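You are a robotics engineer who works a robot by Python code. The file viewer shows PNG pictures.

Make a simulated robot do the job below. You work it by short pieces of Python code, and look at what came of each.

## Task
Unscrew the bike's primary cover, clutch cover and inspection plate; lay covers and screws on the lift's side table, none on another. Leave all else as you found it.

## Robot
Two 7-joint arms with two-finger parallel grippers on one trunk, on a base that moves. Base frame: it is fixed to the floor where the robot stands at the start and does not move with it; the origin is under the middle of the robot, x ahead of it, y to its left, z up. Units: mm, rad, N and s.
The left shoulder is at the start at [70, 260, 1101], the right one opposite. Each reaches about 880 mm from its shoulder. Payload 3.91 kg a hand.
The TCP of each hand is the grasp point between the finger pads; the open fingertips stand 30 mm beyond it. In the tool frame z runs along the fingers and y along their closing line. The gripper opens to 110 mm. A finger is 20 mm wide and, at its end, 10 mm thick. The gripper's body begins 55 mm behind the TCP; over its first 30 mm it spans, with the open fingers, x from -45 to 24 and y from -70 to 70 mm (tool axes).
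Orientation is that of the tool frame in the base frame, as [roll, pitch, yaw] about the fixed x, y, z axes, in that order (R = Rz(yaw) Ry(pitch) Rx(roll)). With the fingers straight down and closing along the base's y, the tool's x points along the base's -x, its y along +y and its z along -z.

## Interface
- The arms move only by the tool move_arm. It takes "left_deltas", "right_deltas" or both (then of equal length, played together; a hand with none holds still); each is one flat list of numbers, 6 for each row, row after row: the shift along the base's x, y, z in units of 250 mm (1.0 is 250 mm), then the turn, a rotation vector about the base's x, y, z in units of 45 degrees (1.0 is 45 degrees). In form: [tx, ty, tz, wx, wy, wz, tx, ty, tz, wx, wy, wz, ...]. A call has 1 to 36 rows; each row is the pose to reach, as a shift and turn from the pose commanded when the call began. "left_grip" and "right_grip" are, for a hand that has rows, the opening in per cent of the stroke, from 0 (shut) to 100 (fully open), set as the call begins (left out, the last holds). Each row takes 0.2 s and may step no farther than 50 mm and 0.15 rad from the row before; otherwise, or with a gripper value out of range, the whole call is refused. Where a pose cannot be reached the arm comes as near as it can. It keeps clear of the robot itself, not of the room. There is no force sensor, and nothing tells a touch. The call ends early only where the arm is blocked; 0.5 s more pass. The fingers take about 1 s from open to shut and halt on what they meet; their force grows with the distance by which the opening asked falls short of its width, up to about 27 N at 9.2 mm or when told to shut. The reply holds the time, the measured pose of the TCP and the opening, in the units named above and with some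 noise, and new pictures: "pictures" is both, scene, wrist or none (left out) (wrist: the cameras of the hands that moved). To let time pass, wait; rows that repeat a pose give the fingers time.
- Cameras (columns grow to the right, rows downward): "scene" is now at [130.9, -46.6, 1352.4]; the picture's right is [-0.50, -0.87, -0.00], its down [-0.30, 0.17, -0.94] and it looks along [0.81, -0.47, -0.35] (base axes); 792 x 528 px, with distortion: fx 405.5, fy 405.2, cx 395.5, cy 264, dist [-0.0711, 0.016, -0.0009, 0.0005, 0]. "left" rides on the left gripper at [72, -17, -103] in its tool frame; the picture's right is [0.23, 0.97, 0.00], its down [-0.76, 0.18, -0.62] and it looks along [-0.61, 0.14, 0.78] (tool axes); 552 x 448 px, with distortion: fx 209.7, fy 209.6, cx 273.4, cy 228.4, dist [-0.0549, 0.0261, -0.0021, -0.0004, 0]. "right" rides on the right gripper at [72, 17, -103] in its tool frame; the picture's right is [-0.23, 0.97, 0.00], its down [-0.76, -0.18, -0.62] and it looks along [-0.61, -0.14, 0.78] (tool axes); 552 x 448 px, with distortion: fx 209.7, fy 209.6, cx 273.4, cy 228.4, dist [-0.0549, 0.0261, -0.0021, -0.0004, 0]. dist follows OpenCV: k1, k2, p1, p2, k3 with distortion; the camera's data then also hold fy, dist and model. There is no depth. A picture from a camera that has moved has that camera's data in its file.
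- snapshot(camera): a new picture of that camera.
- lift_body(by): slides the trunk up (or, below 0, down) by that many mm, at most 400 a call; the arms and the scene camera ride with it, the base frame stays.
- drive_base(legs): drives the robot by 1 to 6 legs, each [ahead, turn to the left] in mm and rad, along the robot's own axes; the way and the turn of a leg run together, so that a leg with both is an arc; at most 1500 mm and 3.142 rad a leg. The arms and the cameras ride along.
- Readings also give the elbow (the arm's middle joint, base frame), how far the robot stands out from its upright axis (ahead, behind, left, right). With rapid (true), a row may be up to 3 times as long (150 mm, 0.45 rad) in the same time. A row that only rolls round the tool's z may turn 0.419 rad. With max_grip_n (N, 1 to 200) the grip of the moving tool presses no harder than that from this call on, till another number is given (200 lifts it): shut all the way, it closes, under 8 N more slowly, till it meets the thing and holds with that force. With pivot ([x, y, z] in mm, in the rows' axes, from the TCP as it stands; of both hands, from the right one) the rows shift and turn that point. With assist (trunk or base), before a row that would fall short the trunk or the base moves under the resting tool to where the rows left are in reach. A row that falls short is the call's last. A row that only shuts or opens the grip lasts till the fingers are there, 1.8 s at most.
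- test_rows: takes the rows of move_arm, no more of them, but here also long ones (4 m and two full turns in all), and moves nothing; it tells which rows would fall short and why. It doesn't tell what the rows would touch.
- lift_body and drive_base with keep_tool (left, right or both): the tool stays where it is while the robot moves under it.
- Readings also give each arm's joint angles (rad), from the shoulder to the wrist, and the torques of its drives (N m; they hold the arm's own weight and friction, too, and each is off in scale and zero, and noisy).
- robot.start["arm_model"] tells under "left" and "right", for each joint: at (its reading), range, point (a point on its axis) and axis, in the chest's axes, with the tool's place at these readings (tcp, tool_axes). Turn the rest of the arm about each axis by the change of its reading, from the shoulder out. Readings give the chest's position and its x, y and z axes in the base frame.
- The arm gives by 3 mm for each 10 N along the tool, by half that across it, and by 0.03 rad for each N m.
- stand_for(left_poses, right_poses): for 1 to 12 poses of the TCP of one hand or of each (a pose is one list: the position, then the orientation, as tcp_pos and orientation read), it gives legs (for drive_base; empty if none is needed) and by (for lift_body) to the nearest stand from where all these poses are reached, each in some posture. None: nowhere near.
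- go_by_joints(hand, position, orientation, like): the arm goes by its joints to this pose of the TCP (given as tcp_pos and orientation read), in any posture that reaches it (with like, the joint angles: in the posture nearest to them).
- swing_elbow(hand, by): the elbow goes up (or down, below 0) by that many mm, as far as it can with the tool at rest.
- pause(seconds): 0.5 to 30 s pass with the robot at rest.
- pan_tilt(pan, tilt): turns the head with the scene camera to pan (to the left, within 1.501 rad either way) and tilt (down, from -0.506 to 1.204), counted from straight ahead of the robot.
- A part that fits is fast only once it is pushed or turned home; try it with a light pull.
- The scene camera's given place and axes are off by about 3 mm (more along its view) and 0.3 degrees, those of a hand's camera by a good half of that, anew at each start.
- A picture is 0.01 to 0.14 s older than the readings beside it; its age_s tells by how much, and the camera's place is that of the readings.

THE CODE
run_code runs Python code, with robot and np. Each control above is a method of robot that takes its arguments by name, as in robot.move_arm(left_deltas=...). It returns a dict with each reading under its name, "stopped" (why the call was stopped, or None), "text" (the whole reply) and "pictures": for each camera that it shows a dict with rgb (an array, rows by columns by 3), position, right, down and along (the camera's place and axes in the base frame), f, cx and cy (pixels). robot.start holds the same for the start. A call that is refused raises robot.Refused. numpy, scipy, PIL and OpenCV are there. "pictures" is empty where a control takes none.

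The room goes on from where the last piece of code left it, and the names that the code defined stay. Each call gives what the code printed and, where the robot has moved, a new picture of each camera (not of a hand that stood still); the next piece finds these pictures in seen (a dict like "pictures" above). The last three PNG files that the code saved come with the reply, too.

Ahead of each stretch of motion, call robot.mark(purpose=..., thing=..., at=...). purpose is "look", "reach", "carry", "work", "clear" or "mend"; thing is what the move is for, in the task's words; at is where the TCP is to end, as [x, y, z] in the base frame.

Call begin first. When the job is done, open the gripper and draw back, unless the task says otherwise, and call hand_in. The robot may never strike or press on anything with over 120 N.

Request:
begin()

```text
The code runs in /workdir/runs/start0.
time: 0.0
left_tcp_pos: [456.5, -27.1, 1246.0]
left_orientation: [-3.141, -0.001, -3.141]
left_gripper_width: 109.8
left_joint angles: [2.805, -0.236, -2.41, 1.262, -0.529, 1.461, -2.908]
left_joint torques: [12.69, 8.95, -1.52, -6.55, -0.1, 0.09, -0.01]
left_elbow: [209.6, 153.6, 1435.9]
right_tcp_pos: [391.0, -498.9, 1190.1]
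right_orientation: [3.141, 0.001, 3.141]
right_gripper_width: 110.1
right_joint angles: [-0.126, 2.557, 0.195, 1.625, -1.459, 0.97, 1.855]
right_joint torques: [11.13, 15.74, 4.2, -6.35, -0.07, 0.08, 0.02]
right_elbow: [139.2, -464.0, 1413.6]
trunk travel left (down, up): [-611.0, 329.0]
robot x, y, heading: [0.5, 2.0, 0.0]
stands out: [503.0, 284.0, 329.0, 568.0]
chest position: [0.2, 0.4, 1101.0]
chest axes: [[1.0, 0.0, -0.0001], [0.0, 1.0, 0.0002], [0.0001, -0.0002, 1.0]]
head pan, tilt: [-0.52, 0.358]
at 0 s; pictures: scene, right, left
```

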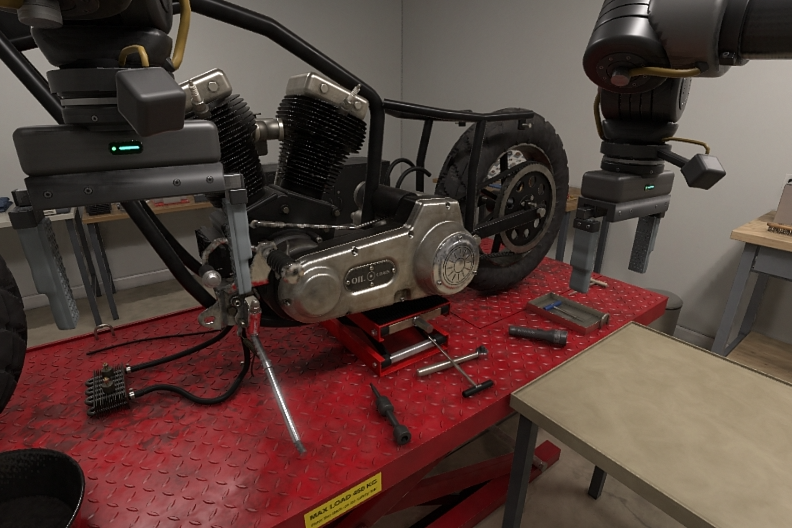

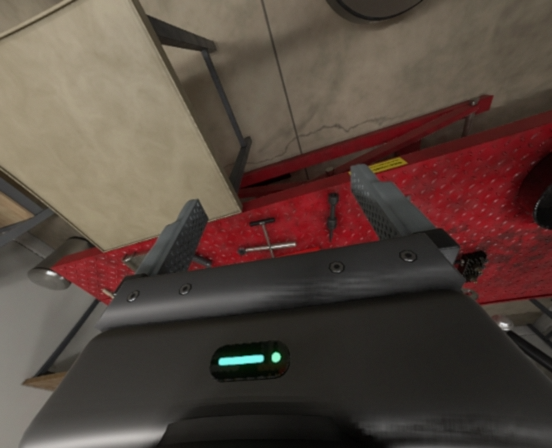

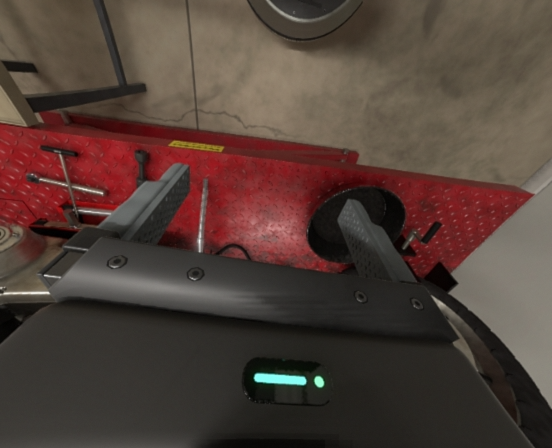

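```python
import cv2, json
from PIL import Image
print(robot.start.keys())
for k,v in robot.start.items():
    if k not in('pictures','text'): print(k, v)
p=robot.start['pictures']['scene']
print({k:v for k,v in p.items() if k!='rgb'})
def crop(img,x0,y0,x1,y1,s,name):
    im=Image.fromarray(img[y0:y1,x0:x1]).resize((int((x1-x0)*s),int((y1-y0)*s)),Image.LANCZOS); im.save(name)
crop(p['rgb'],250,180,500,340,5,'a.png')
crop(p['rgb'],340,270,660,470,4,'b.png')
```

```text
dict_keys(['stopped', 'text', 'time', 'left_tcp_pos', 'left_orientation', 'left_gripper_width', 'left_joint angles', 'left_joint torques', 'left_elbow', 'right_tcp_pos', 'right_orientation', 'right_gripper_width', 'right_joint angles', 'right_joint torques', 'right_elbow', 'trunk travel left (down, up)', 'robot x, y, heading', 'stands out', 'chest position', 'chest axes', 'head pan, tilt', 'pictures', 'arm_model'])
stopped None
time 0.0
left_tcp_pos [456.5, -27.1, 1246.0]
left_orientation [-3.141, -0.001, -3.141]
left_gripper_width 109.8
left_joint angles [2.805, -0.236, -2.41, 1.262, -0.529, 1.461, -2.908]
left_joint torques [12.69, 8.95, -1.52, -6.55, -0.1, 0.09, -0.01]
left_elbow [209.6, 153.6, 1435.9]
right_tcp_pos [391.0, -498.9, 1190.1]
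right_orientation [3.141, 0.001, 3.141]
right_gripper_width 110.1
right_joint angles [-0.126, 2.557, 0.195, 1.625, -1.459, 0.97, 1.855]
right_joint torques [11.13, 15.74, 4.2, -6.35, -0.07, 0.08, 0.02]
right_elbow [139.2, -464.0, 1413.6]
trunk travel left (down, up) [-611.0, 329.0]
robot x, y, heading [0.5, 2.0, 0.0]
stands out [503.0, 284.0, 329.0, 568.0]
chest position [0.2, 0.4, 1101.0]
chest axes [[1.0, 0.0, -0.0001], [0.0, 1.0, 0.0002], [0.0001, -0.0002, 1.0]]
head pan, tilt [-0.52, 0.358]
arm_model {'left': {'at': [2.80562, -0.23632, -2.40995, 1.26257, -0.52971, 1.45997, -2.90754], 'range': [[-1.15192, 2.96706], [-0.40143, 2.56563], [-2.56563, 2.56563], [0.03491, 2.51327], [-1.46608, 1.46608], [-2.00713, 2.00713], [-3.00197, 3.00197]], 'point': [[69.9, 188.0, 0.0], [69.9, 260.4, 0.0], [106.2, 233.9, 104.2], [211.3, 151.8, 335.2], [381.1, -9.2, 343.8], [456.1, -27.0, 335.2], [456.1, -27.0, 280.2]], 'axis': [[0.0, -1.0, 0.0002], [-0.9441, 0.0001, 0.3296], [-0.3204, 0.2339, -0.9179], [0.6882, 0.7234, -0.0559], [-0.1078, 0.0257, -0.9938], [0.2314, 0.9729, 0.0001], [0.0002, -0.0001, 1.0]], 'slides': [False, False, False, False, False, False, False], 'tcp': [456.1, -27.0, 145.2], 'tool_axes': [[-1.0, -0.0005, 0.0002], [-0.0005, 1.0, 0.0001], [-0.0002, 0.0001, -1.0]]}, 'right': {'at': [-0.12636, 2.55638, 0.1946, 1.62508, -1.45997, 0.96953, 1.85511], 'range': [[-1.15192, 2.96706], [-0.40143, 2.56563], [-2.56563, 2.56563], [0.03491, 2.51327], [-1.46608, 1.46608], [-2.00713, 2.00713], [-3.00197, 3.00197]], 'point': [[69.9, -187.5, 0.1], [69.9, -259.9, 0.1], [81.8, -322.6, 94.0], [140.2, -463.9, 312.6], [372.4, -436.4, 323.7], [390.3, -497.8, 279.9], [390.4, -497.8, 224.9]], 'axis': [[0.0, -1.0, 0.0002], [-0.992, 0.0, 0.1258], [0.1049, -0.5522, 0.8271], [-0.1237, 0.818, 0.5618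], [0.1583, -0.5427, 0.8249], [0.9599, 0.2803, 0.0002], [0.0003, -0.0004, -1.0]], 'slides': [False, False, False, False, False, False, False], 'tcp': [390.4, -497.8, 89.9], 'tool_axes': [[-1.0, 0.0002, -0.0003], [0.0002, 1.0, -0.0004], [0.0003, -0.0004, -1.0]]}}
{'position': array([ 130.9,  -46.6, 1352.4]), 'right': array([-4.977e-01, -8.673e-01, -1.000e-04]), 'down': array([-0.3042,  0.1747, -0.9364]), 'along': array([ 0.8122, -0.466 , -0.3508]), 'f': 405.5, 'cx': 395.5, 'cy': 264.0, 'fy': 405.2, 'dist': array([-0.0711,  0.016 , -0.0009,  0.0005,  0.    ]), 'model': 'radial', 'age_s': 0.09}
at 0 s; pictures: a.png, b.png
```

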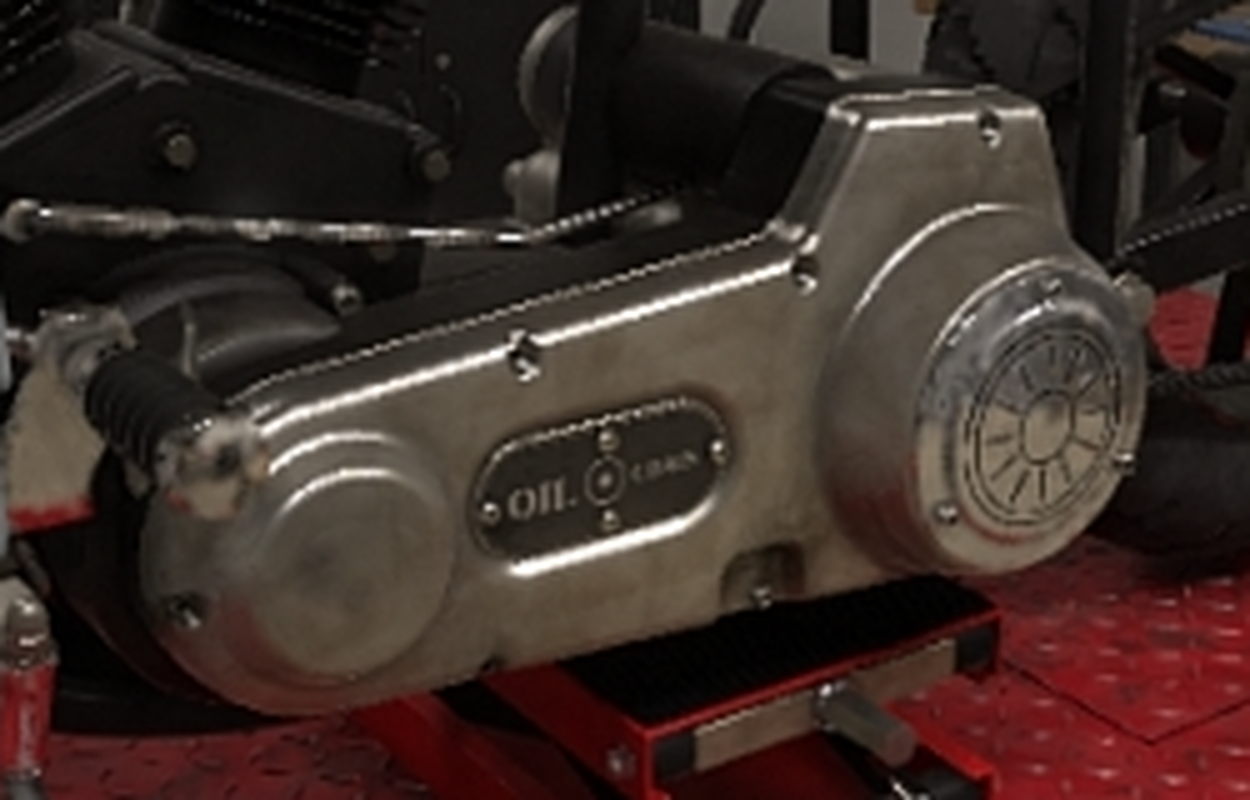

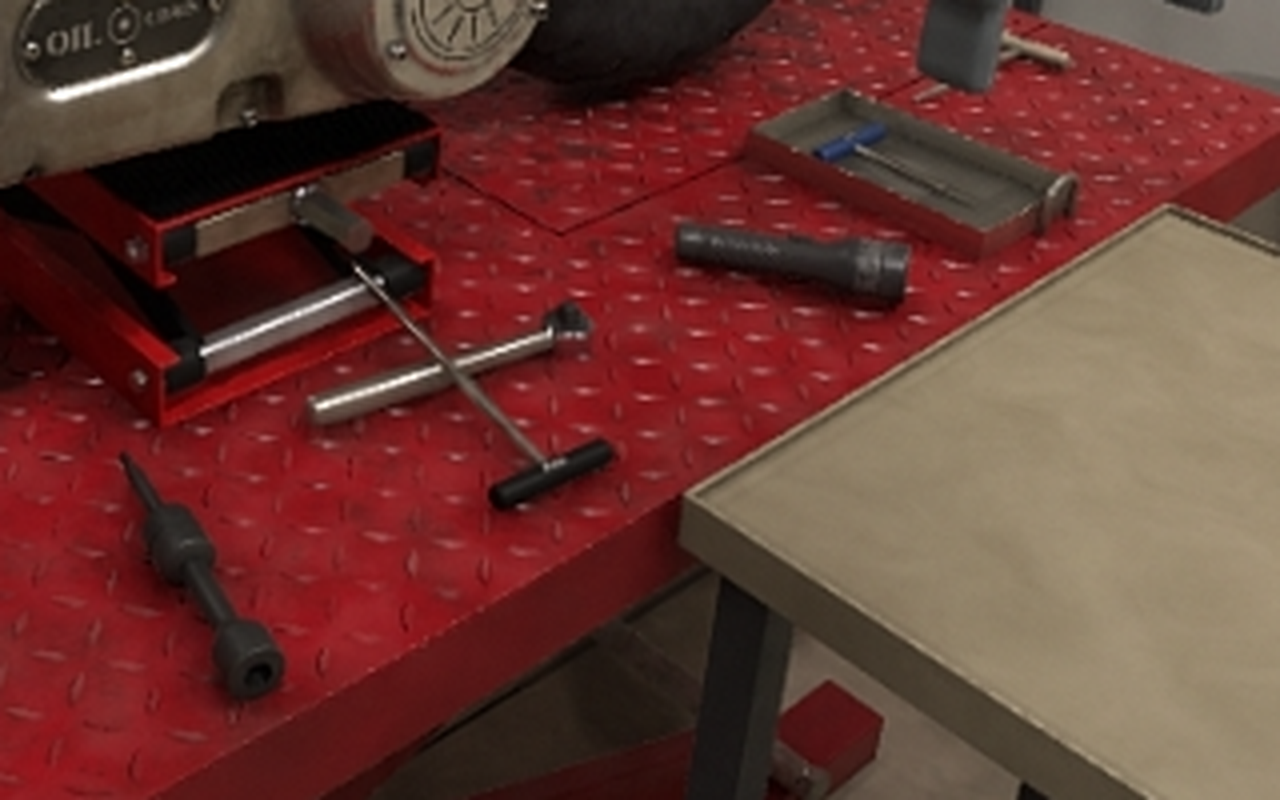

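```python
from scipy.spatial.transform import Rotation as Rot
import pickle
def K(p): return np.array([[p['f'],0,p['cx']],[0,p.get('fy',p['f']),p['cy']],[0,0,1.]])
def Rc(p):
    M=np.array([p['right'],p['down'],p['along']]).T
    u,s,vt=np.linalg.svd(M); return u@vt
def ray(p,u,v):
    n=cv2.undistortPointsIter(np.array([[[u,v]]],float),K(p),np.array(p['dist'],float),None,None,(3,100,1e-9))[0,0]
    d=Rc(p)@np.array([n[0],n[1],1.]); return np.array(p['position'],float),d/np.linalg.norm(d)
def proj(p,X):
    X=np.atleast_2d(np.array(X,float))
    c=(X-np.array(p['position']))@Rc(p)
    uv,_=cv2.projectPoints(c,np.zeros(3),np.zeros(3),K(p),np.array(p['dist'],float)); return uv[:,0,:]
def tri(obs):
    A=np.zeros((3,3));b=np.zeros(3);rs=[]
    for p,u,v in obs:
        o,d=ray(p,u,v);M=np.eye(3)-np.outer(d,d);A+=M;b+=M@o;rs.append((o,M))
    X=np.linalg.solve(A,b); return X,[round(float(np.linalg.norm(M@(X-o))),2) for o,M in rs]
def onplane(p,u,v,P0,n):
    o,d=ray(p,u,v);n=np.array(n,float);return o+d*((np.array(P0)-o)@n)/(d@n)
def onz(p,u,v,z): return onplane(p,u,v,[0,0,z],[0,0,1])
from PIL import ImageDraw
def crop(img,x0,y0,x1,y1,s,name,grid=0,pts=None,gam=1.0):
    if isinstance(img,dict): img=img['rgb']
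    x0,y0,x1,y1=[int(t) for t in (max(x0,0),max(y0,0),min(x1,img.shape[1]),min(y1,img.shape[0]))]
    a=img[y0:y1,x0:x1]
    if gam!=1: a=(255*(a/255.)**gam).astype(np.uint8)
    im=Image.fromarray(np.ascontiguousarray(a).astype(np.uint8)).resize((int((x1-x0)*s),int((y1-y0)*s)),Image.BICUBIC)
    d=ImageDraw.Draw(im)
    if grid:
        for x in range((x0//grid+1)*grid,x1,grid):
            X=(x-x0+.5)*s; d.line([X,0,X,8],fill=(0,255,255)); d.text((X+2,8),str(x),fill=(0,255,255))
            for y in range((y0//grid+1)*grid,y1,grid):
                Y=(y-y0+.5)*s; d.ellipse([X-1,Y-1,X+1,Y+1],fill=(0,255,255))
        for y in range((y0//grid+1)*grid,y1,grid):
            Y=(y-y0+.5)*s; d.line([0,Y,8,Y],fill=(0,255,255)); d.text((10,Y-5),str(y),fill=(0,255,255))
    if pts is not None:
        for u,v in pts:
            X=(u-x0+.5)*s;Y=(v-y0+.5)*s
            d.line([X-7,Y,X-2,Y],fill=(0,255,0));d.line([X+2,Y,X+7,Y],fill=(0,255,0));d.line([X,Y-7,X,Y-2],fill=(0,255,0));d.line([X,Y+2,X,Y+7],fill=(0,255,0))
    im.save(name)
np.set_printoptions(precision=3,suppress=True,linewidth=150)
P0=robot.start['pictures']
crop(P0['right'],90,150,420,320,4,'a.png',20)
crop(P0['left'],0,100,280,330,4,'b.png',20)
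crop(P0['scene'],340,270,660,470,4,'c.png',20)
```

```text
at 0 s; pictures: a.png, b.png, c.png
```

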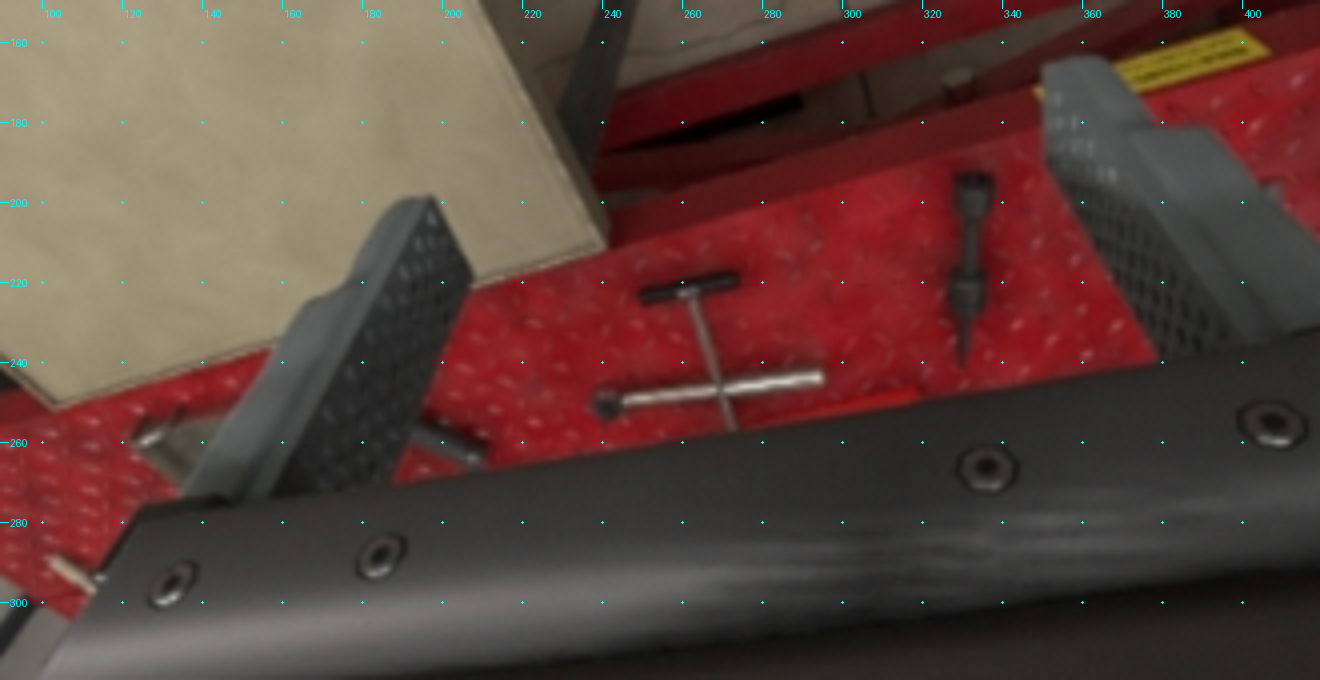

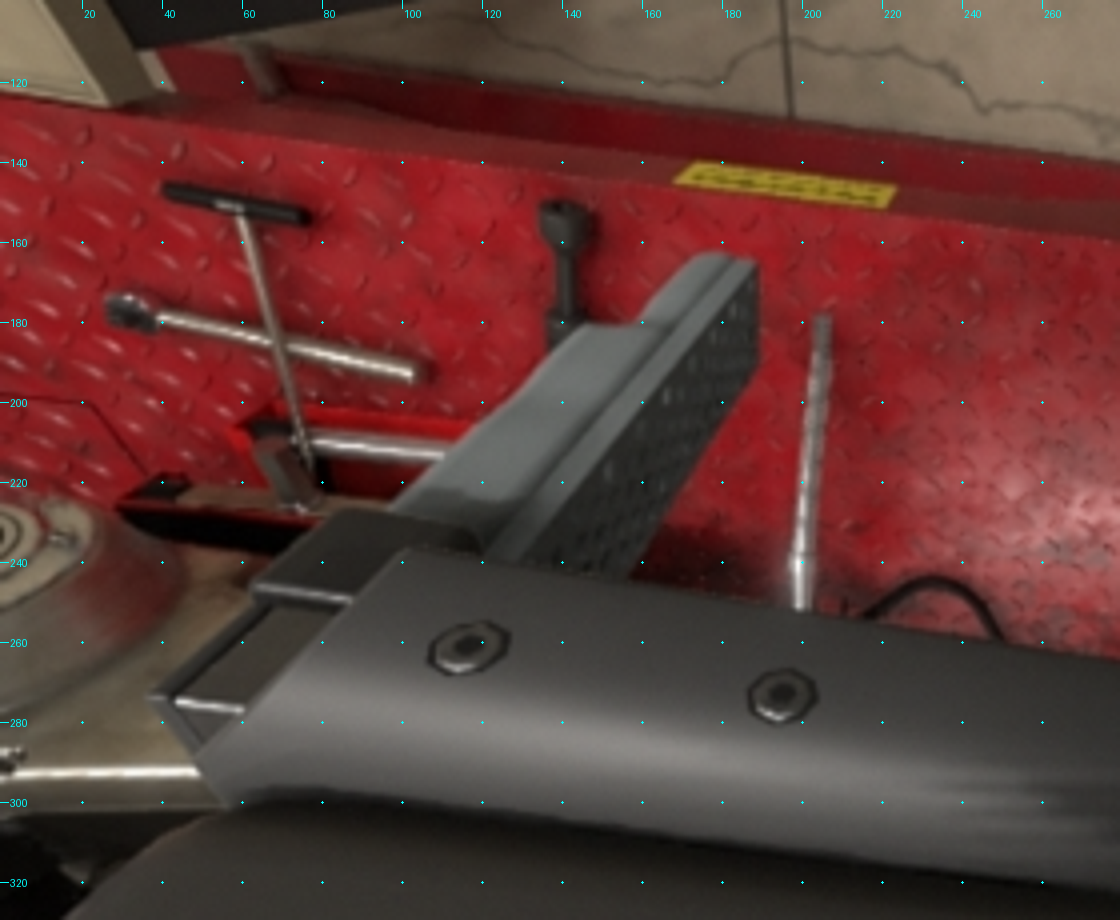

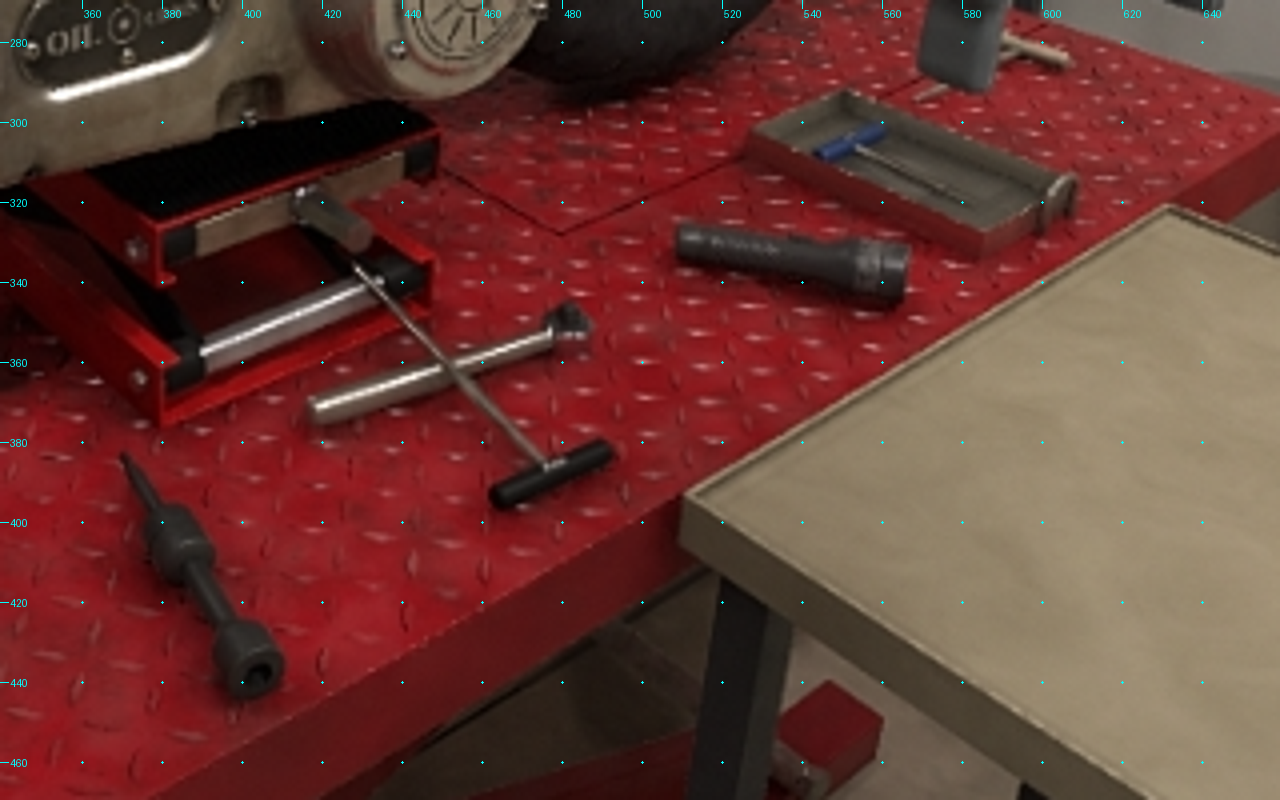

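```python
S,Rr,L=P0['scene'],P0['right'],P0['left']
def show(n,o): 
    X,e=tri(o); print(n,X.round(1),e); return X
show('T center',[(S,477.5,387),(Rr,261.5,221.5),(L,58.5,150)])
show('T endL',[(S,463,394),(Rr,274,219),(L,77,153.5)])
show('T endR',[(S,492,381.5),(Rr,249.5,224),(L,40,146.5)])
show('T tip',[(S,428,335),(L,77,216)])
show('ratchet end',[(S,417,372),(Rr,295,243.5),(L,104,193)])
show('ratchet head',[(S,482,350),(Rr,241,251),(L,31,177)])
show('table corner',[(S,510.5,393),(Rr,241,211),(L,27,126)])
show('table corner2',[(S,632,321),(Rr,104,251.5)])
show('socket end',[(S,404,438),(Rr,333,194),(L,141,151)])
show('socket tip',[(S,370,383),(Rr,330,241)])
show('stand tip',[(S,302,452),(L,205,178)])
show('derby screw',[(S,439,282.5),(L,14,234.5)])
```

```text
T center [ 715.4 -611.6  741.2] [5.69, 5.31, 0.7]
T endL [ 718.6 -570.   734.7] [5.51, 4.53, 1.12]
T endR [ 713.5 -653.2  744.5] [3.64, 4.67, 1.79]
T tip [ 924.9 -604.3  782.8] [0.28, 0.28]
ratchet end [ 839.6 -520.6  740.1] [5.82, 5.22, 1.34]
ratchet head [ 823.1 -718.5  750.1] [6.06, 6.16, 1.26]
table corner [ 663.5 -666.3  737.9] [3.99, 6.1, 2.36]
table corner2 [  691.4 -1194.4   770.7] [2.78, 2.78]
socket end [ 663.3 -375.4  742.2] [4.72, 4.17, 0.59]
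socket tip [ 857.7 -396.2  740. ] [5.61, 5.61]
stand tip [ 674.6 -172.6  803.1] [2.01, 2.01]
derby screw [ 816.6 -554.4  990.7] [0.8, 0.8]
at 0 s; pictures: none, as the robot has not moved
```

```python
robot.mark(purpose="look",thing="side table and tools",at=[391,-499,1190])
r=robot.pan_tilt(pan=-1.15,tilt=0.65); P1=r['pictures']['scene']; Image.fromarray(P1['rgb']).save('a.png')
r=robot.pan_tilt(pan=0.25,tilt=0.7); P2=r['pictures']['scene']; Image.fromarray(P2['rgb']).save('b.png')
print(r['text'])
```

```text
time: 3.4
left_tcp_pos: [456.5, -27.1, 1246.0]
left_orientation: [-3.141, -0.001, -3.141]
left_gripper_width: 109.8
left_joint angles: [2.805, -0.236, -2.41, 1.262, -0.529, 1.461, -2.908]
left_joint torques: [12.64, 9.2, -1.76, -6.72, -0.1, 0.0, -0.01]
left_elbow: [209.6, 153.6, 1435.9]
right_tcp_pos: [391.0, -498.9, 1190.1]
right_orientation: [3.141, 0.001, 3.141]
right_gripper_width: 110.1
right_joint angles: [-0.126, 2.557, 0.195, 1.625, -1.459, 0.97, 1.855]
right_joint torques: [11.02, 16.07, 4.62, -6.49, -0.06, 0.08, 0.01]
right_elbow: [139.2, -464.0, 1413.6]
trunk travel left (down, up): [-611.0, 329.0]
robot x, y, heading: [0.5, 2.0, 0.0]
stands out: [503.0, 284.0, 329.0, 568.0]
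chest position: [0.2, 0.4, 1101.0]
chest axes: [[1.0, 0.0, -0.0001], [0.0, 1.0, 0.0002], [0.0001, -0.0002, 1.0]]
head pan, tilt: [0.248, 0.7]
at 3 s; pictures: scene, a.png, b.png
```

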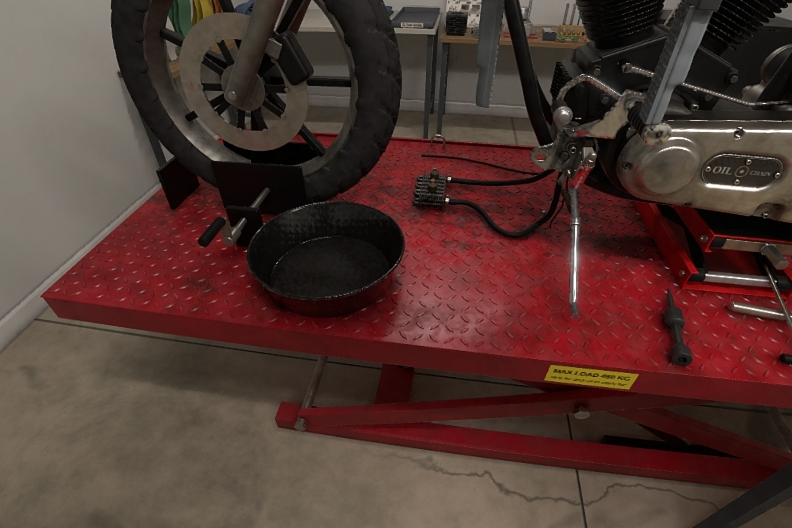

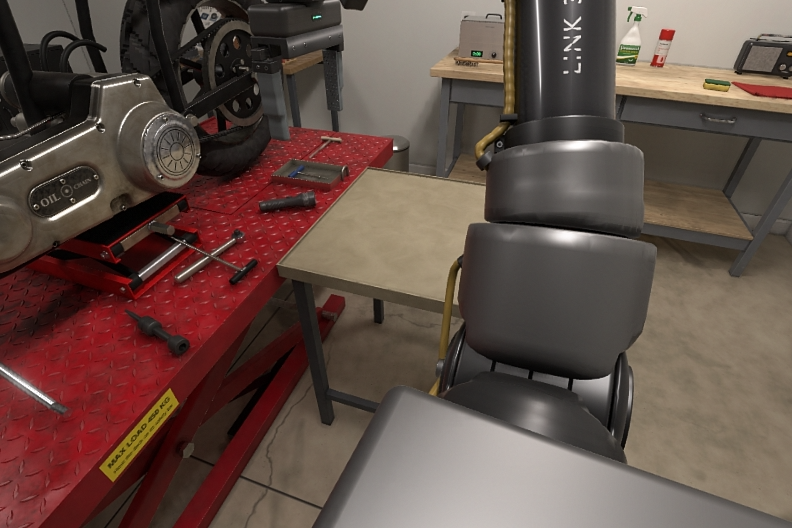

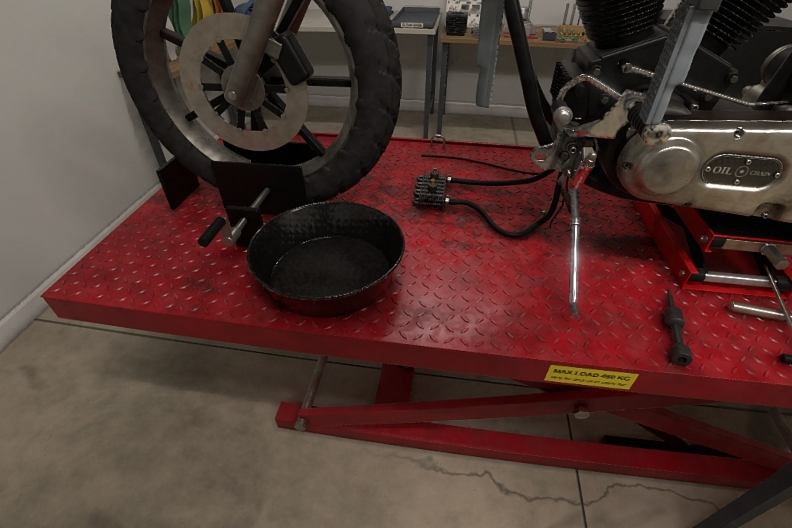

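```python
crop(P1,220,110,400,300,6,'a.png',20)
crop(P1,0,60,220,290,5,'b.png',20)
crop(P2,540,60,792,240,5,'c.png',20)
for n,p,u,v in [('tc1',P1,277,265),('tc2',P1,368,168),('tedge',P1,457,303),('tfar',P1,485,184),('liftedge',P1,50,505),('liftedge',P1,250,283),('liftcorner',P1,393,139),('lc',P2,41,294),('le',P2,790,383)]:
    print(n,onz(p,u,v,735).round(0),onz(p,u,v,760).round(0))
print(P1['position'],P2['position'])
```

```text
tc1 [ 664. -669.  735.] [ 640. -644.  760.]
tc2 [  723. -1261.   735.] [  696. -1211.   760.]
tedge [ 228. -717.  735.] [ 222. -690.  760.]
tfar [  315. -1306.   735.] [  305. -1255.   760.]
liftedge [617. -80. 735.] [595. -80. 760.]
liftedge [ 679. -587.  735.] [ 654. -566.  760.]
liftcorner [  762. -1560.   735.] [  733. -1497.   760.]
lc [522. 911. 735.] [505. 873. 760.]
le [ 663. -554.  735.] [ 640. -529.  760.]
[  85.7  -79.5 1326. ] [ 132.5   20.5 1321.7]
at 3 s; pictures: a.png, b.png, c.png
```

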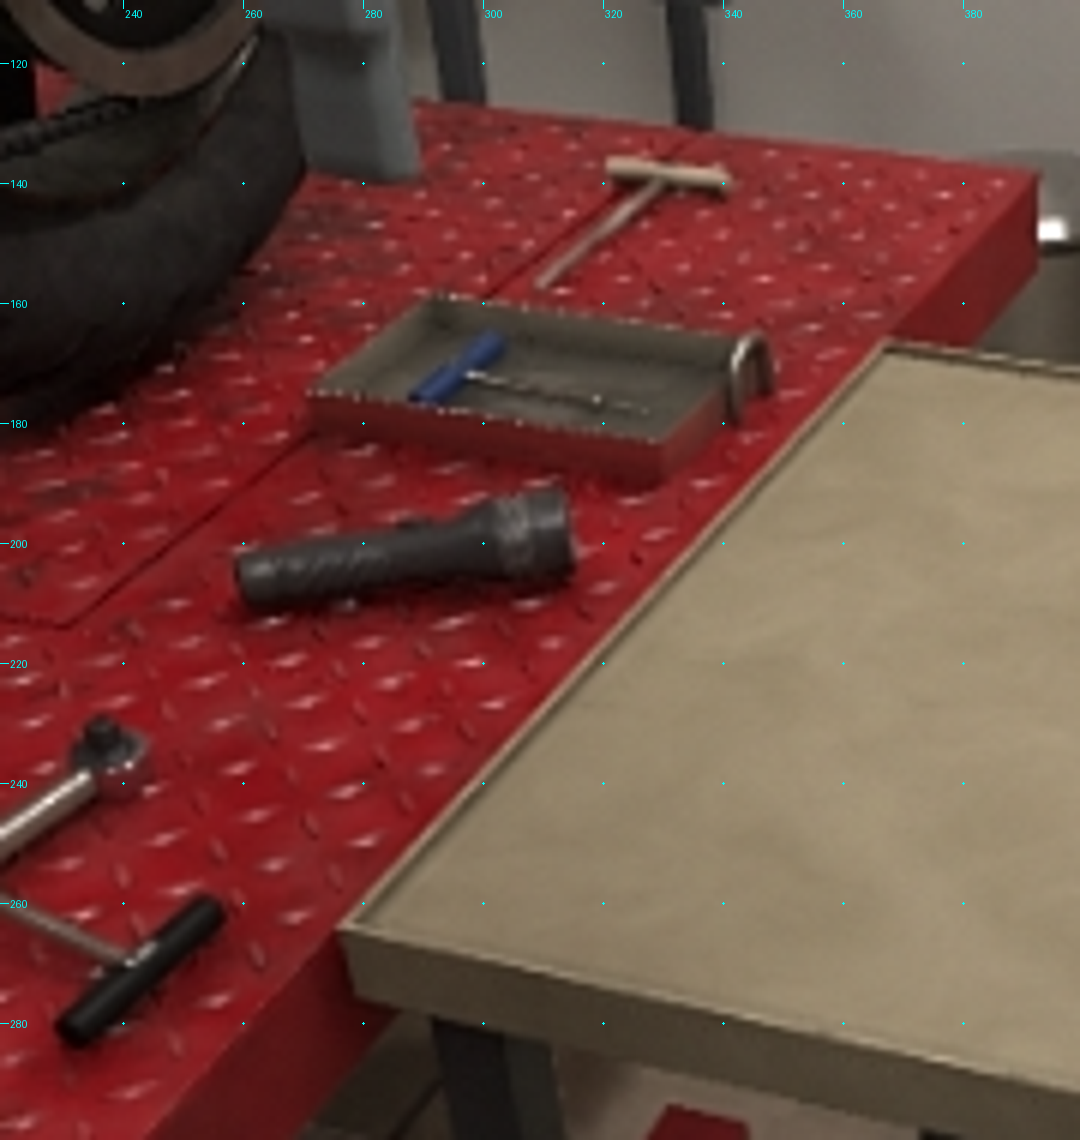

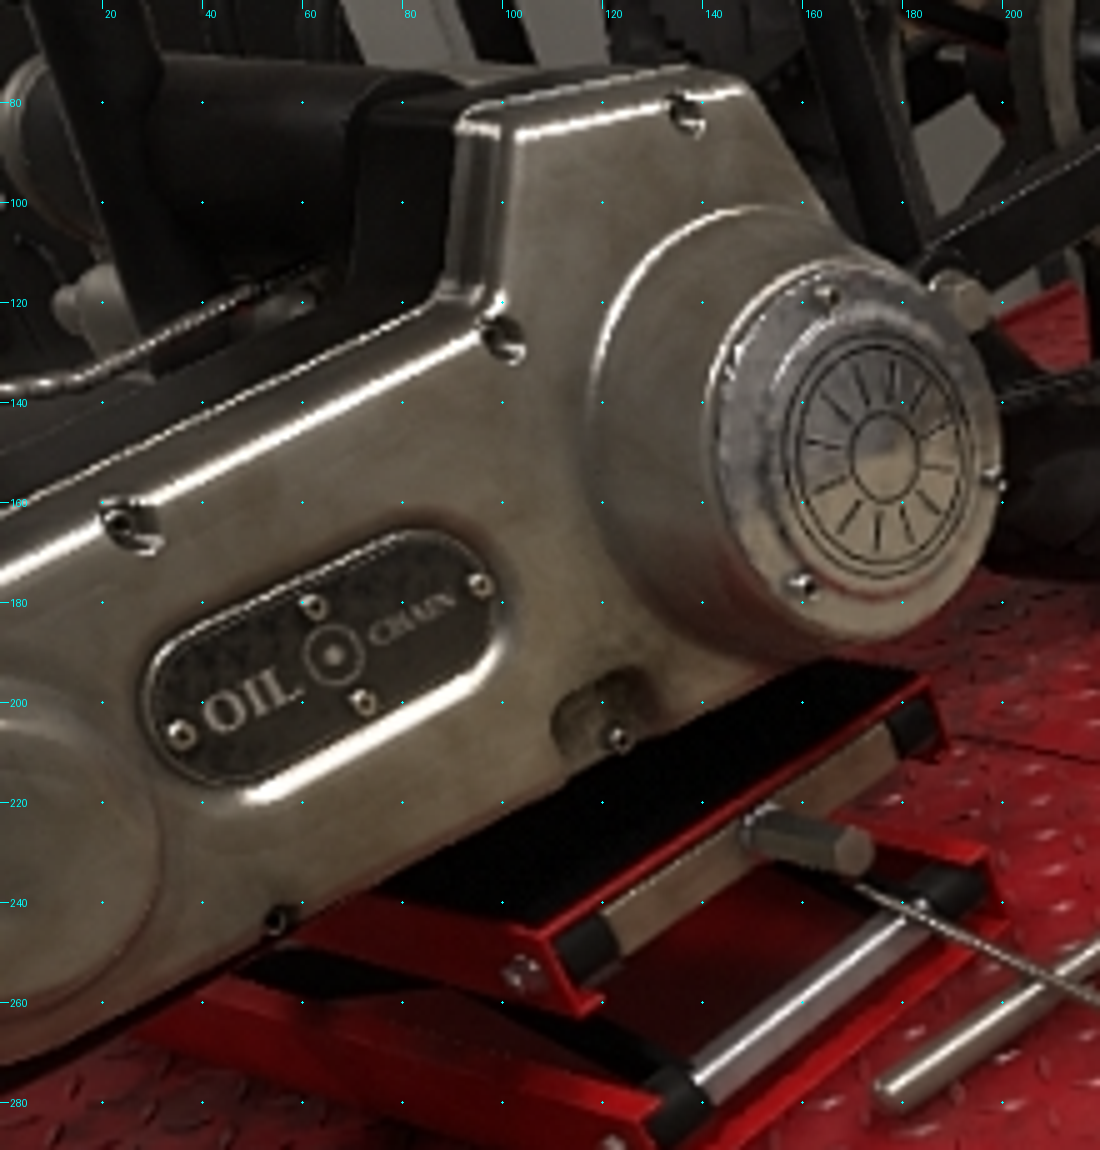

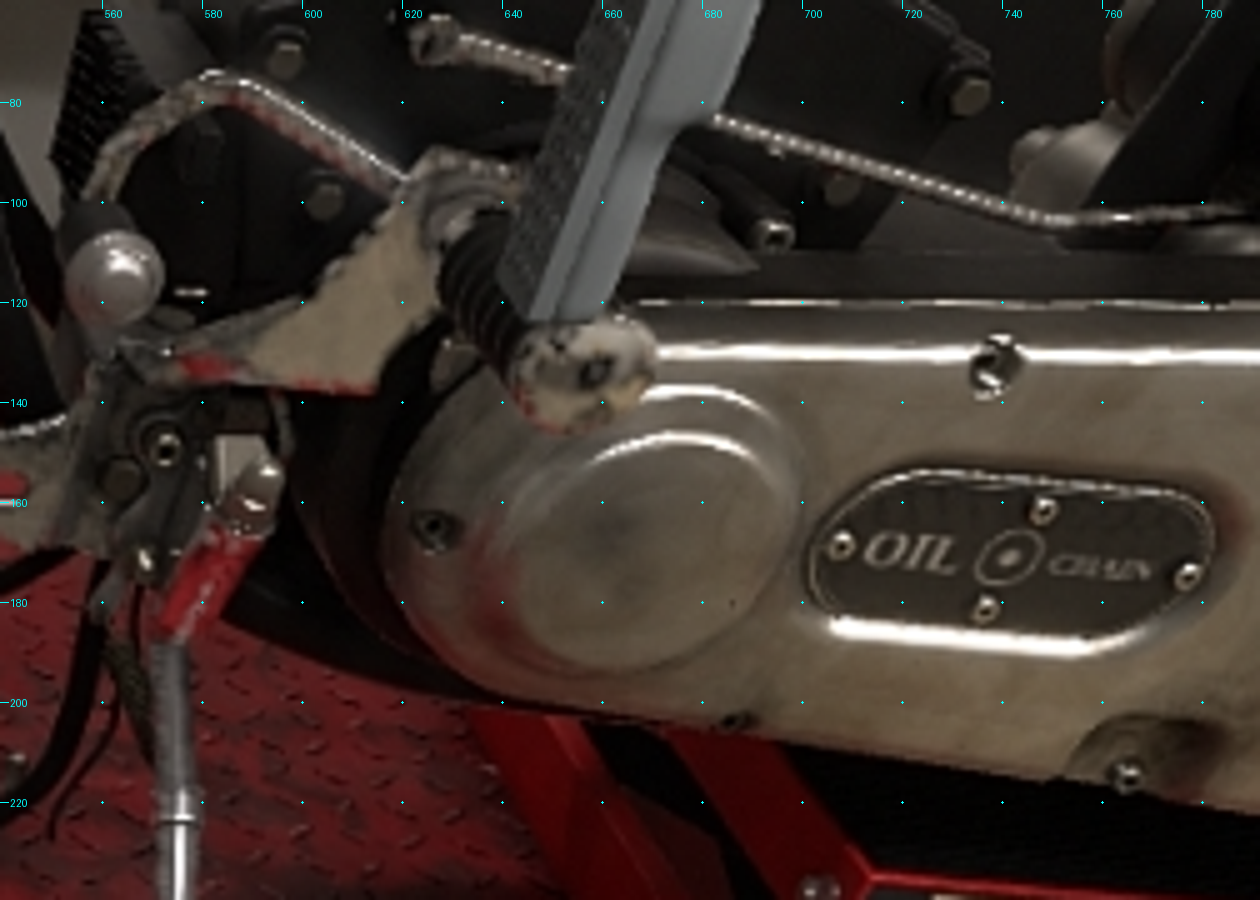

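```python
import time, datetime
def cS(x,y): return (250+x/5-.5,180+y/5-.5)
ob={'topmid':[(S,*cS(520,355)),(P1,23.3,164),(P2,738,133)],
'plL':[(S,*cS(490,512)),(P1,35.5,206),(P2,707.5,168.5)],
'plR':[(S,*cS(718,452)),(P1,95.5,176),(P2,777,174)],
'plT':[(S,*cS(610,440)),(P1,62,180.5),(P2,748,161.5)],
'plB':[(S,*cS(611,520)),(P1,72.5,199.5),(P2,736.5,181)],
'botmid':[(S,*cS(763,597)),(P1,123,207),(P2,765,214.5)],
'botfront':[(S,*cS(490,665)),(P1,54.5,243),(P2,686,203.5)],
'front':[(S,*cS(183,610)),(P2,626,165)],
'peg':[(S,*cS(222,462)),(P2,658,134)],
'topcorner':[(S,*cS(803,272)),(P1,100,127)],
'toprear':[(S,*cS(990,125)),(P1,136,82)],
'dT':[(S,*cS(1052,288)),(P1,165,118.5)],
'dL':[(S,*cS(950,513)),(P1,160,176.5),(L,14,234.5)],
'dR':[(S,*cS(1126,461)),(P1,198,156)],
}
for k,o in ob.items(): show(k,o)
AM=robot.start['arm_model']
def FK(hand,q,full=False):
    m=AM[hand];T=np.eye(4);pts=[];axs=[]
    for i in range(7):
        a=np.array(m['axis'][i],float);a/=np.linalg.norm(a);p=np.array(m['point'][i],float)
        pts.append(T[:3,:3]@p+T[:3,3]);axs.append(T[:3,:3]@a)
        R=Rot.from_rotvec(a*(q[i]-m['at'][i])).as_matrix();D=np.eye(4);D[:3,:3]=R;D[:3,3]=p-R@p;T=T@D
    P=T[:3,:3]@np.array(m['tcp'])+T[:3,3];R=T[:3,:3]@np.array(m['tool_axes']).T
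    return (P,R,np.array(pts),np.array(axs)) if full else (P,R)
print(FK('left',robot.start['left_joint angles']))
for u,v in [(300,40),(260,15),(350,20)]:
    print([onz(L,u,v,z).round(0) for z in (0,150,300)])
```

```text
topmid [ 866.1 -367.7 1082.6] [0.9, 0.95, 1.75]
plL [ 881.3 -357.6 1008.9] [0.34, 0.25, 0.56]
plR [ 896.4 -479.4 1008.2] [0.1, 0.3, 0.39]
plT [ 886.6 -417.7 1028.6] [1.17, 0.76, 0.9]
plB [ 894.1 -421.5  986.9] [0.47, 0.39, 0.45]
botmid [ 910.2 -511.9  920.3] [0.56, 0.69, 0.66]
botfront [ 894.1 -358.6  928.9] [0.74, 0.49, 0.4]
front [ 865.7 -217.8 1002.5] [0.3, 0.3]
peg [ 776.2 -216.  1096.2] [0.48, 0.48]
topcorner [ 898.1 -525.9 1088.4] [0.13, 0.13]
toprear [ 891.3 -624.8 1147.9] [0.24, 0.24]
dT [ 837.9 -624.4 1081.4] [0.13, 0.13]
dL [ 821.1 -559.5  987.2] [1.05, 1.41, 0.76]
dR [ 843.8 -681.7  980.4] [1.53, 1.53]
(array([456.109, -26.989, 145.218]), array([[-1.   ,  0.   , -0.001],
       [ 0.   ,  1.   , -0.   ],
       [ 0.001, -0.   , -1.   ]]))
[array([261.,  60.,   0.]), array([274.,  48., 150.]), array([288.,  36., 300.])]
[array([ 222., -146.,    0.]), array([ 240., -135.,  150.]), array([ 257., -124.,  300.])]
[array([142., 266.,   0.]), array([169., 231., 150.]), array([196., 197., 300.])]
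at 3 s; pictures: none, as the robot has not moved
```

```python
from scipy.optimize import least_squares
def rod(a,t):
    x,y,z=a;c=np.cos(t);s=np.sin(t);C=1-c
    return np.array([[c+x*x*C,x*y*C-z*s,x*z*C+y*s],[y*x*C+z*s,c+y*y*C,y*z*C-x*s],[z*x*C-y*s,z*y*C+x*s,c+z*z*C]])
AMn={h:dict(ax=[np.array(a)/np.linalg.norm(a) for a in AM[h]['axis']],pt=np.array(AM[h]['point'],float),at=np.array(AM[h]['at']),tcp=np.array(AM[h]['tcp']),ta=np.array(AM[h]['tool_axes']).T,rg=np.array(AM[h]['range'])) for h in AM}
def FK(hand,q):
    m=AMn[hand];R=np.eye(3);t=np.zeros(3);pts=np.zeros((7,3));axs=np.zeros((7,3))
    for i in range(7):
        pts[i]=R@m['pt'][i]+t;axs[i]=R@m['ax'][i]
        D=rod(m['ax'][i],q[i]-m['at'][i]);t=t+R@(m['pt'][i]-D@m['pt'][i]);R=R@D
    return R@m['tcp']+t,R@m['ta'],pts,axs
def IK(hand,P,Rt,q0,zonly=False,it=60,mar=0.0,center=0.0):
    m=AMn[hand];q=np.array(q0,float);lo=m['rg'][:,0]+mar;hi=m['rg'][:,1]-mar;mid=(lo+hi)/2;hw=(hi-lo)/2
    q=np.clip(q,lo,hi)
    for k in range(it):
        p,R,pts,axs=FK(hand,q)
        ep=(P-p)/300
        if zonly:
            c=np.cross(R[:,2],Rt);s=np.linalg.norm(c);er=c/(s+1e-12)*np.arctan2(s,R[:,2]@Rt)
        else: er=Rot.from_matrix(Rt@R.T).as_rotvec()
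        e=np.r_[ep,er]
        if np.abs(e).max()<1e-3 and (center==0 or k>25): return q
        J=np.vstack([np.cross(axs,p-pts).T/300,axs.T])
        if zonly: J[3:]-=np.outer(R[:,2],R[:,2]@J[3:])
        free=np.ones(7,bool)
        for _ in range(3):
            Jf=J*free;Ji=Jf.T@np.linalg.inv(Jf@Jf.T+1e-3*np.eye(6));dq=Ji@e
            if center and k<25: dq+=(np.eye(7)-Ji@Jf)@(-center*((q-mid)/hw)**3)*free
            bad=((q<=lo+1e-9)&(dq<0))|((q>=hi-1e-9)&(dq>0))
            if not bad.any(): break
            free&=~bad
        n=np.abs(dq).max()
        if n>0.4:dq*=0.4/n
        q=np.clip(q+dq,lo,hi)
    return None
def margin(hand,q,n=6):
    r=AMn[hand]['rg'];return np.minimum(q-r[:,0],r[:,1]-q)[:n].min()
rng=np.random.default_rng(0)
def bestIK(hand,P,Rt,zonly=False,n=6,all_=False):
    r=AMn[hand]['rg'];out=[]
    for i in range(n):
        q0=r.mean(1)+(rng.random(7)-.5)*(r[:,1]-r[:,0])*0.7
        q=IK(hand,P,Rt,q0,zonly,center=0.5)
        if q is not None: out.append((margin(hand,q),q))
    if all_: return out
    return max(out,key=lambda t:t[0]) if out else (-1,None)
def Rz(a): return rod([0,0,1],a)
nb=np.array([0.995,0.097,0]);nb/=np.linalg.norm(nb)
pts={'front':[866,-218,1002],'botfront':[894,-358,929],'botmid':[910,-512,920],'toprear':[891,-625,1148],'dR':[844,-690,980],'dL':[821,-560,987],'rear':[915,-730,1000]}
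t0=time.time()
for st in [(0,-300,0,1100),(100,-330,-0.3,1100),(50,-330,-0.5,1100),(0,-330,-0.5,1200),(100,-330,-0.3,1250),(100,-200,0.0,1100),(0,-150,0,1100)]:
    Rb=Rz(st[2]);o=np.array([st[0],st[1],st[3]])
    for h in('left','right'):
        ms=[bestIK(h,Rb.T@(np.array(p)-nb*230-o),Rb.T@nb,True,4)[0] for p in pts.values()]
        mt=[bestIK(h,Rb.T@(np.array(p)-o),np.array([0,0,-1.]),True,4)[0] for p in ([550,-780,760],[400,-950,760],[715,-611,750],[850,-1100,750])]
        print(st,h,np.round(ms,2),np.round(mt,2))
print(time.time()-t0)
```

```text
(0, -300, 0, 1100) left [ 0.25  0.26 -1.   -1.   -1.   -1.   -1.  ] [-1 -1 -1 -1]
(0, -300, 0, 1100) right [0.12 0.53 0.64 0.5  0.46 0.25 0.75] [ 0.33  0.26 -1.   -1.  ]
(100, -330, -0.3, 1100) left [-1.    0.04 -1.    0.04 -1.   -1.   -1.  ] [-1 -1 -1 -1]
(100, -330, -0.3, 1100) right [0.05 0.24 0.58 0.39 0.34 0.18 0.62] [ 0.21  0.39  0.18 -1.  ]
(50, -330, -0.5, 1100) left [-1.    0.14  0.    0.02  0.09 -1.   -1.  ] [-1 -1 -1 -1]
(50, -330, -0.5, 1100) right [-1.    0.17  0.46  0.71  0.7   0.53  0.81] [ 0.19  0.22 -1.   -1.  ]
(0, -330, -0.5, 1200) left [ 0.24  0.29  0.06  0.17 -1.   -1.   -1.  ] [-1 -1 -1 -1]
(0, -330, -0.5, 1200) right [-1.    0.03  0.31  0.61  0.79  0.58  0.63] [ 0.24  0.25 -1.   -1.  ]
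(100, -330, -0.3, 1250) left [ 0.27  0.17  0.13  0.02 -1.   -1.   -1.  ] [-1 -1 -1 -1]
(100, -330, -0.3, 1250) right [0.   0.31 0.59 0.42 0.61 0.45 0.84] [ 0.28  0.34 -1.   -1.  ]
(100, -200, 0.0, 1100) left [-1 -1 -1 -1 -1 -1 -1] [-1 -1 -1 -1]
(100, -200, 0.0, 1100) right [0.06 0.26 0.35 0.1  0.39 0.05 0.66] [ 0.38  0.64  0.27 -1.  ]
(0, -150, 0, 1100) left [ 0.25 -1.   -1.   -1.   -1.   -1.   -1.  ] [-1 -1 -1 -1]
(0, -150, 0, 1100) right [0.44 0.57 0.72 0.73 0.79 0.42 1.11] [ 0.26  0.2  -1.   -1.  ]
11.661690473556519
at 3 s; pictures: none, as the robot has not moved
```

```python
def Rtool(z,y):
    z=np.array(z,float);z/=np.linalg.norm(z);y=np.array(y,float);y-=z*(y@z);y/=np.linalg.norm(y);return np.array([np.cross(y,z),y,z]).T
t0=time.time()
for st in [(100,-330,-0.3,1100),(100,-350,-0.3,1000),(150,-350,-0.3,1000),(150,-350,-0.5,1050),(200,-350,-0.2,1050),(50,-350,-0.5,1000)]:
    Rb=Rz(st[2]);o=np.array([st[0],st[1],st[3]])
    ms=[]
    for a,b in((0,0),(0.3,0),(0.6,0),(0.3,0.25),(0.6,0.25)):
        z=np.array([np.sin(a),-np.sin(b),-np.cos(a)]);z/=np.linalg.norm(z)
        ms.append(bestIK('left',Rb.T@(np.array([765,-610,750])-z*15-o),Rb.T@z,True,5)[0])
    m2=[]
    for p,z in (([880,-420,1008],[1,0.097,0]),([880,-420,1008],[1,-0.4,0]),([820,-620,1015],[1,-.4,0]),([820,-620,1015],[1,-.8,0]),([850,-620,1080],[0.5,-.5,-1])):
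        z=np.array(z)/np.linalg.norm(z);m2.append(bestIK('left',Rb.T@(np.array(p)-z*30-o),Rb.T@z,True,5)[0])
    print(st,np.round(ms,2),np.round(m2,2))
print(time.time()-t0)
```

```text
(100, -330, -0.3, 1100) [-1.   -1.    0.05  0.08  0.22] [0.37 0.75 0.42 0.5  0.02]
(100, -350, -0.3, 1000) [-1.    0.01  0.09  0.03  0.27] [ 0.36  0.73  0.5   0.57 -1.  ]
(150, -350, -0.3, 1000) [-1.    0.    0.12  0.02  0.16] [0.19 0.56 0.21 0.57 0.01]
(150, -350, -0.5, 1050) [0.21 0.1  0.18 0.21 0.21] [0.1  0.38 0.42 0.62 0.22]
(200, -350, -0.2, 1050) [-1.   -1.    0.03  0.11  0.11] [0.1  0.53 0.33 0.45 0.05]
(50, -350, -0.5, 1000) [-1.    0.24  0.34  0.24  0.25] [ 0.38  0.7   0.62  0.86 -1.  ]
4.694191932678223
at 3 s; pictures: none, as the robot has not moved
```

```python
robot.mark(purpose="reach",thing="T-handle key on the lift",at=[500,-535,1246])
r=robot.drive_base(legs=[[55,-1.52],[255,0],[55,1.12]])
print(r['text'])
P3=r['pictures']['scene']
r=robot.pan_tilt(pan=0.2,tilt=0.55)
P4=r['pictures']['scene']
```

```text
time: 11.8
left_tcp_pos: [493.8, -527.6, 1245.7]
left_orientation: [3.14, 0.002, 2.754]
left_gripper_width: 109.8
left_joint angles: [2.805, -0.236, -2.41, 1.264, -0.527, 1.459, -2.906]
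left_joint torques: [13.08, 8.72, -1.41, -6.45, -0.17, -0.02, 0.02]
left_elbow: [337.3, -270.6, 1436.8]
right_tcp_pos: [254.6, -940.6, 1191.1]
right_orientation: [3.141, 0.0, 2.753]
right_gripper_width: 110.1
right_joint angles: [-0.126, 2.555, 0.195, 1.625, -1.459, 0.969, 1.855]
right_joint torques: [11.62, 15.25, 4.5, -6.24, 0.05, 0.01, 0.03]
right_elbow: [38.4, -814.1, 1412.8]
trunk travel left (down, up): [-611.0, 329.0]
robot x, y, heading: [83.5, -327.9, -0.387]
stands out: [502.0, 284.0, 328.0, 569.0]
chest position: [80.5, -331.4, 1100.4]
chest axes: [[0.9258, -0.3781, 0.0004], [0.3781, 0.9258, 0.0006], [-0.0006, -0.0004, 1.0]]
head pan, tilt: [0.248, 0.7]
at 13 s; pictures: scene, right, left
```

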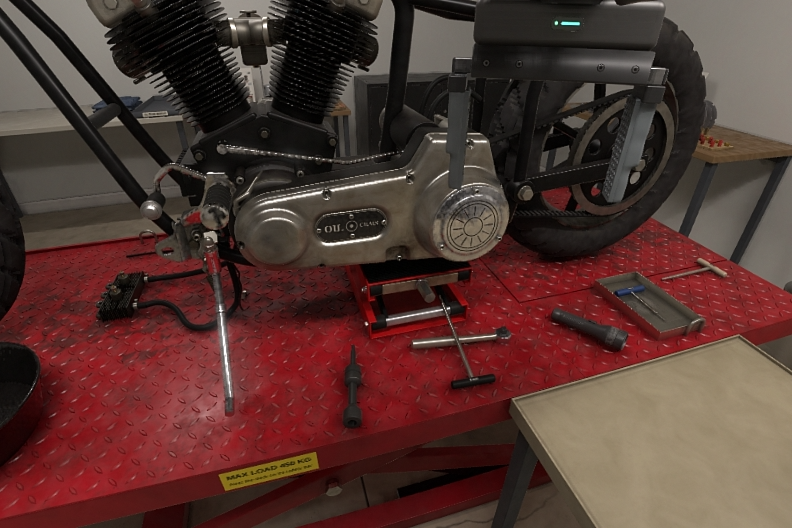

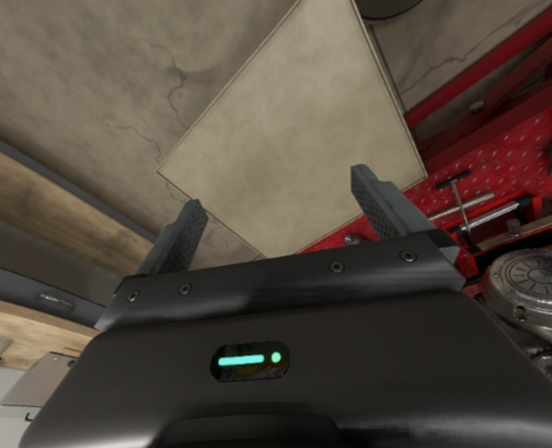

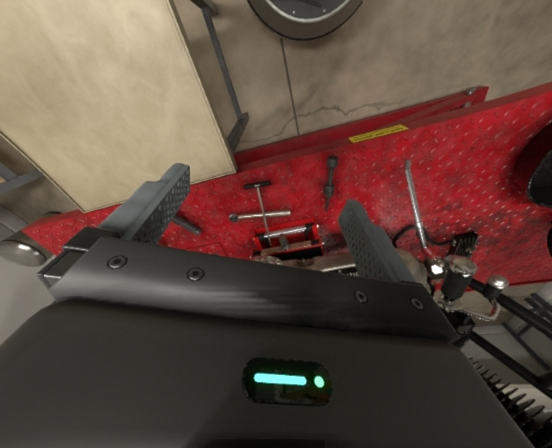

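```python
def snap(cam,n=4):
    ps=[]
    for i in range(n):
        r=robot.snapshot(camera=cam); ps.append(r['pictures'][cam])
    p=dict(ps[-1]); p['rgb']=np.mean([q['rgb'].astype(float) for q in ps],0).round().astype(np.uint8)
    for k in('position','right','down','along'): p[k]=np.mean([q[k] for q in ps],0)
    global last; last=r
    return p
P4=snap('scene',6); print(last.keys(), last['time'] if 'time' in last else None)
P4l=snap('left',3);P4r=snap('right',3)
crop(P4,220,120,520,280,5,'a.png',20,gam=0.8)
crop(P4,390,280,530,400,8,'b.png',10)
crop(P4,580,240,750,350,8,'c.png',10)
```

```text
dict_keys(['stopped', 'text', 'taken', 'pictures']) None
at 13 s; pictures: a.png, b.png, c.png
```

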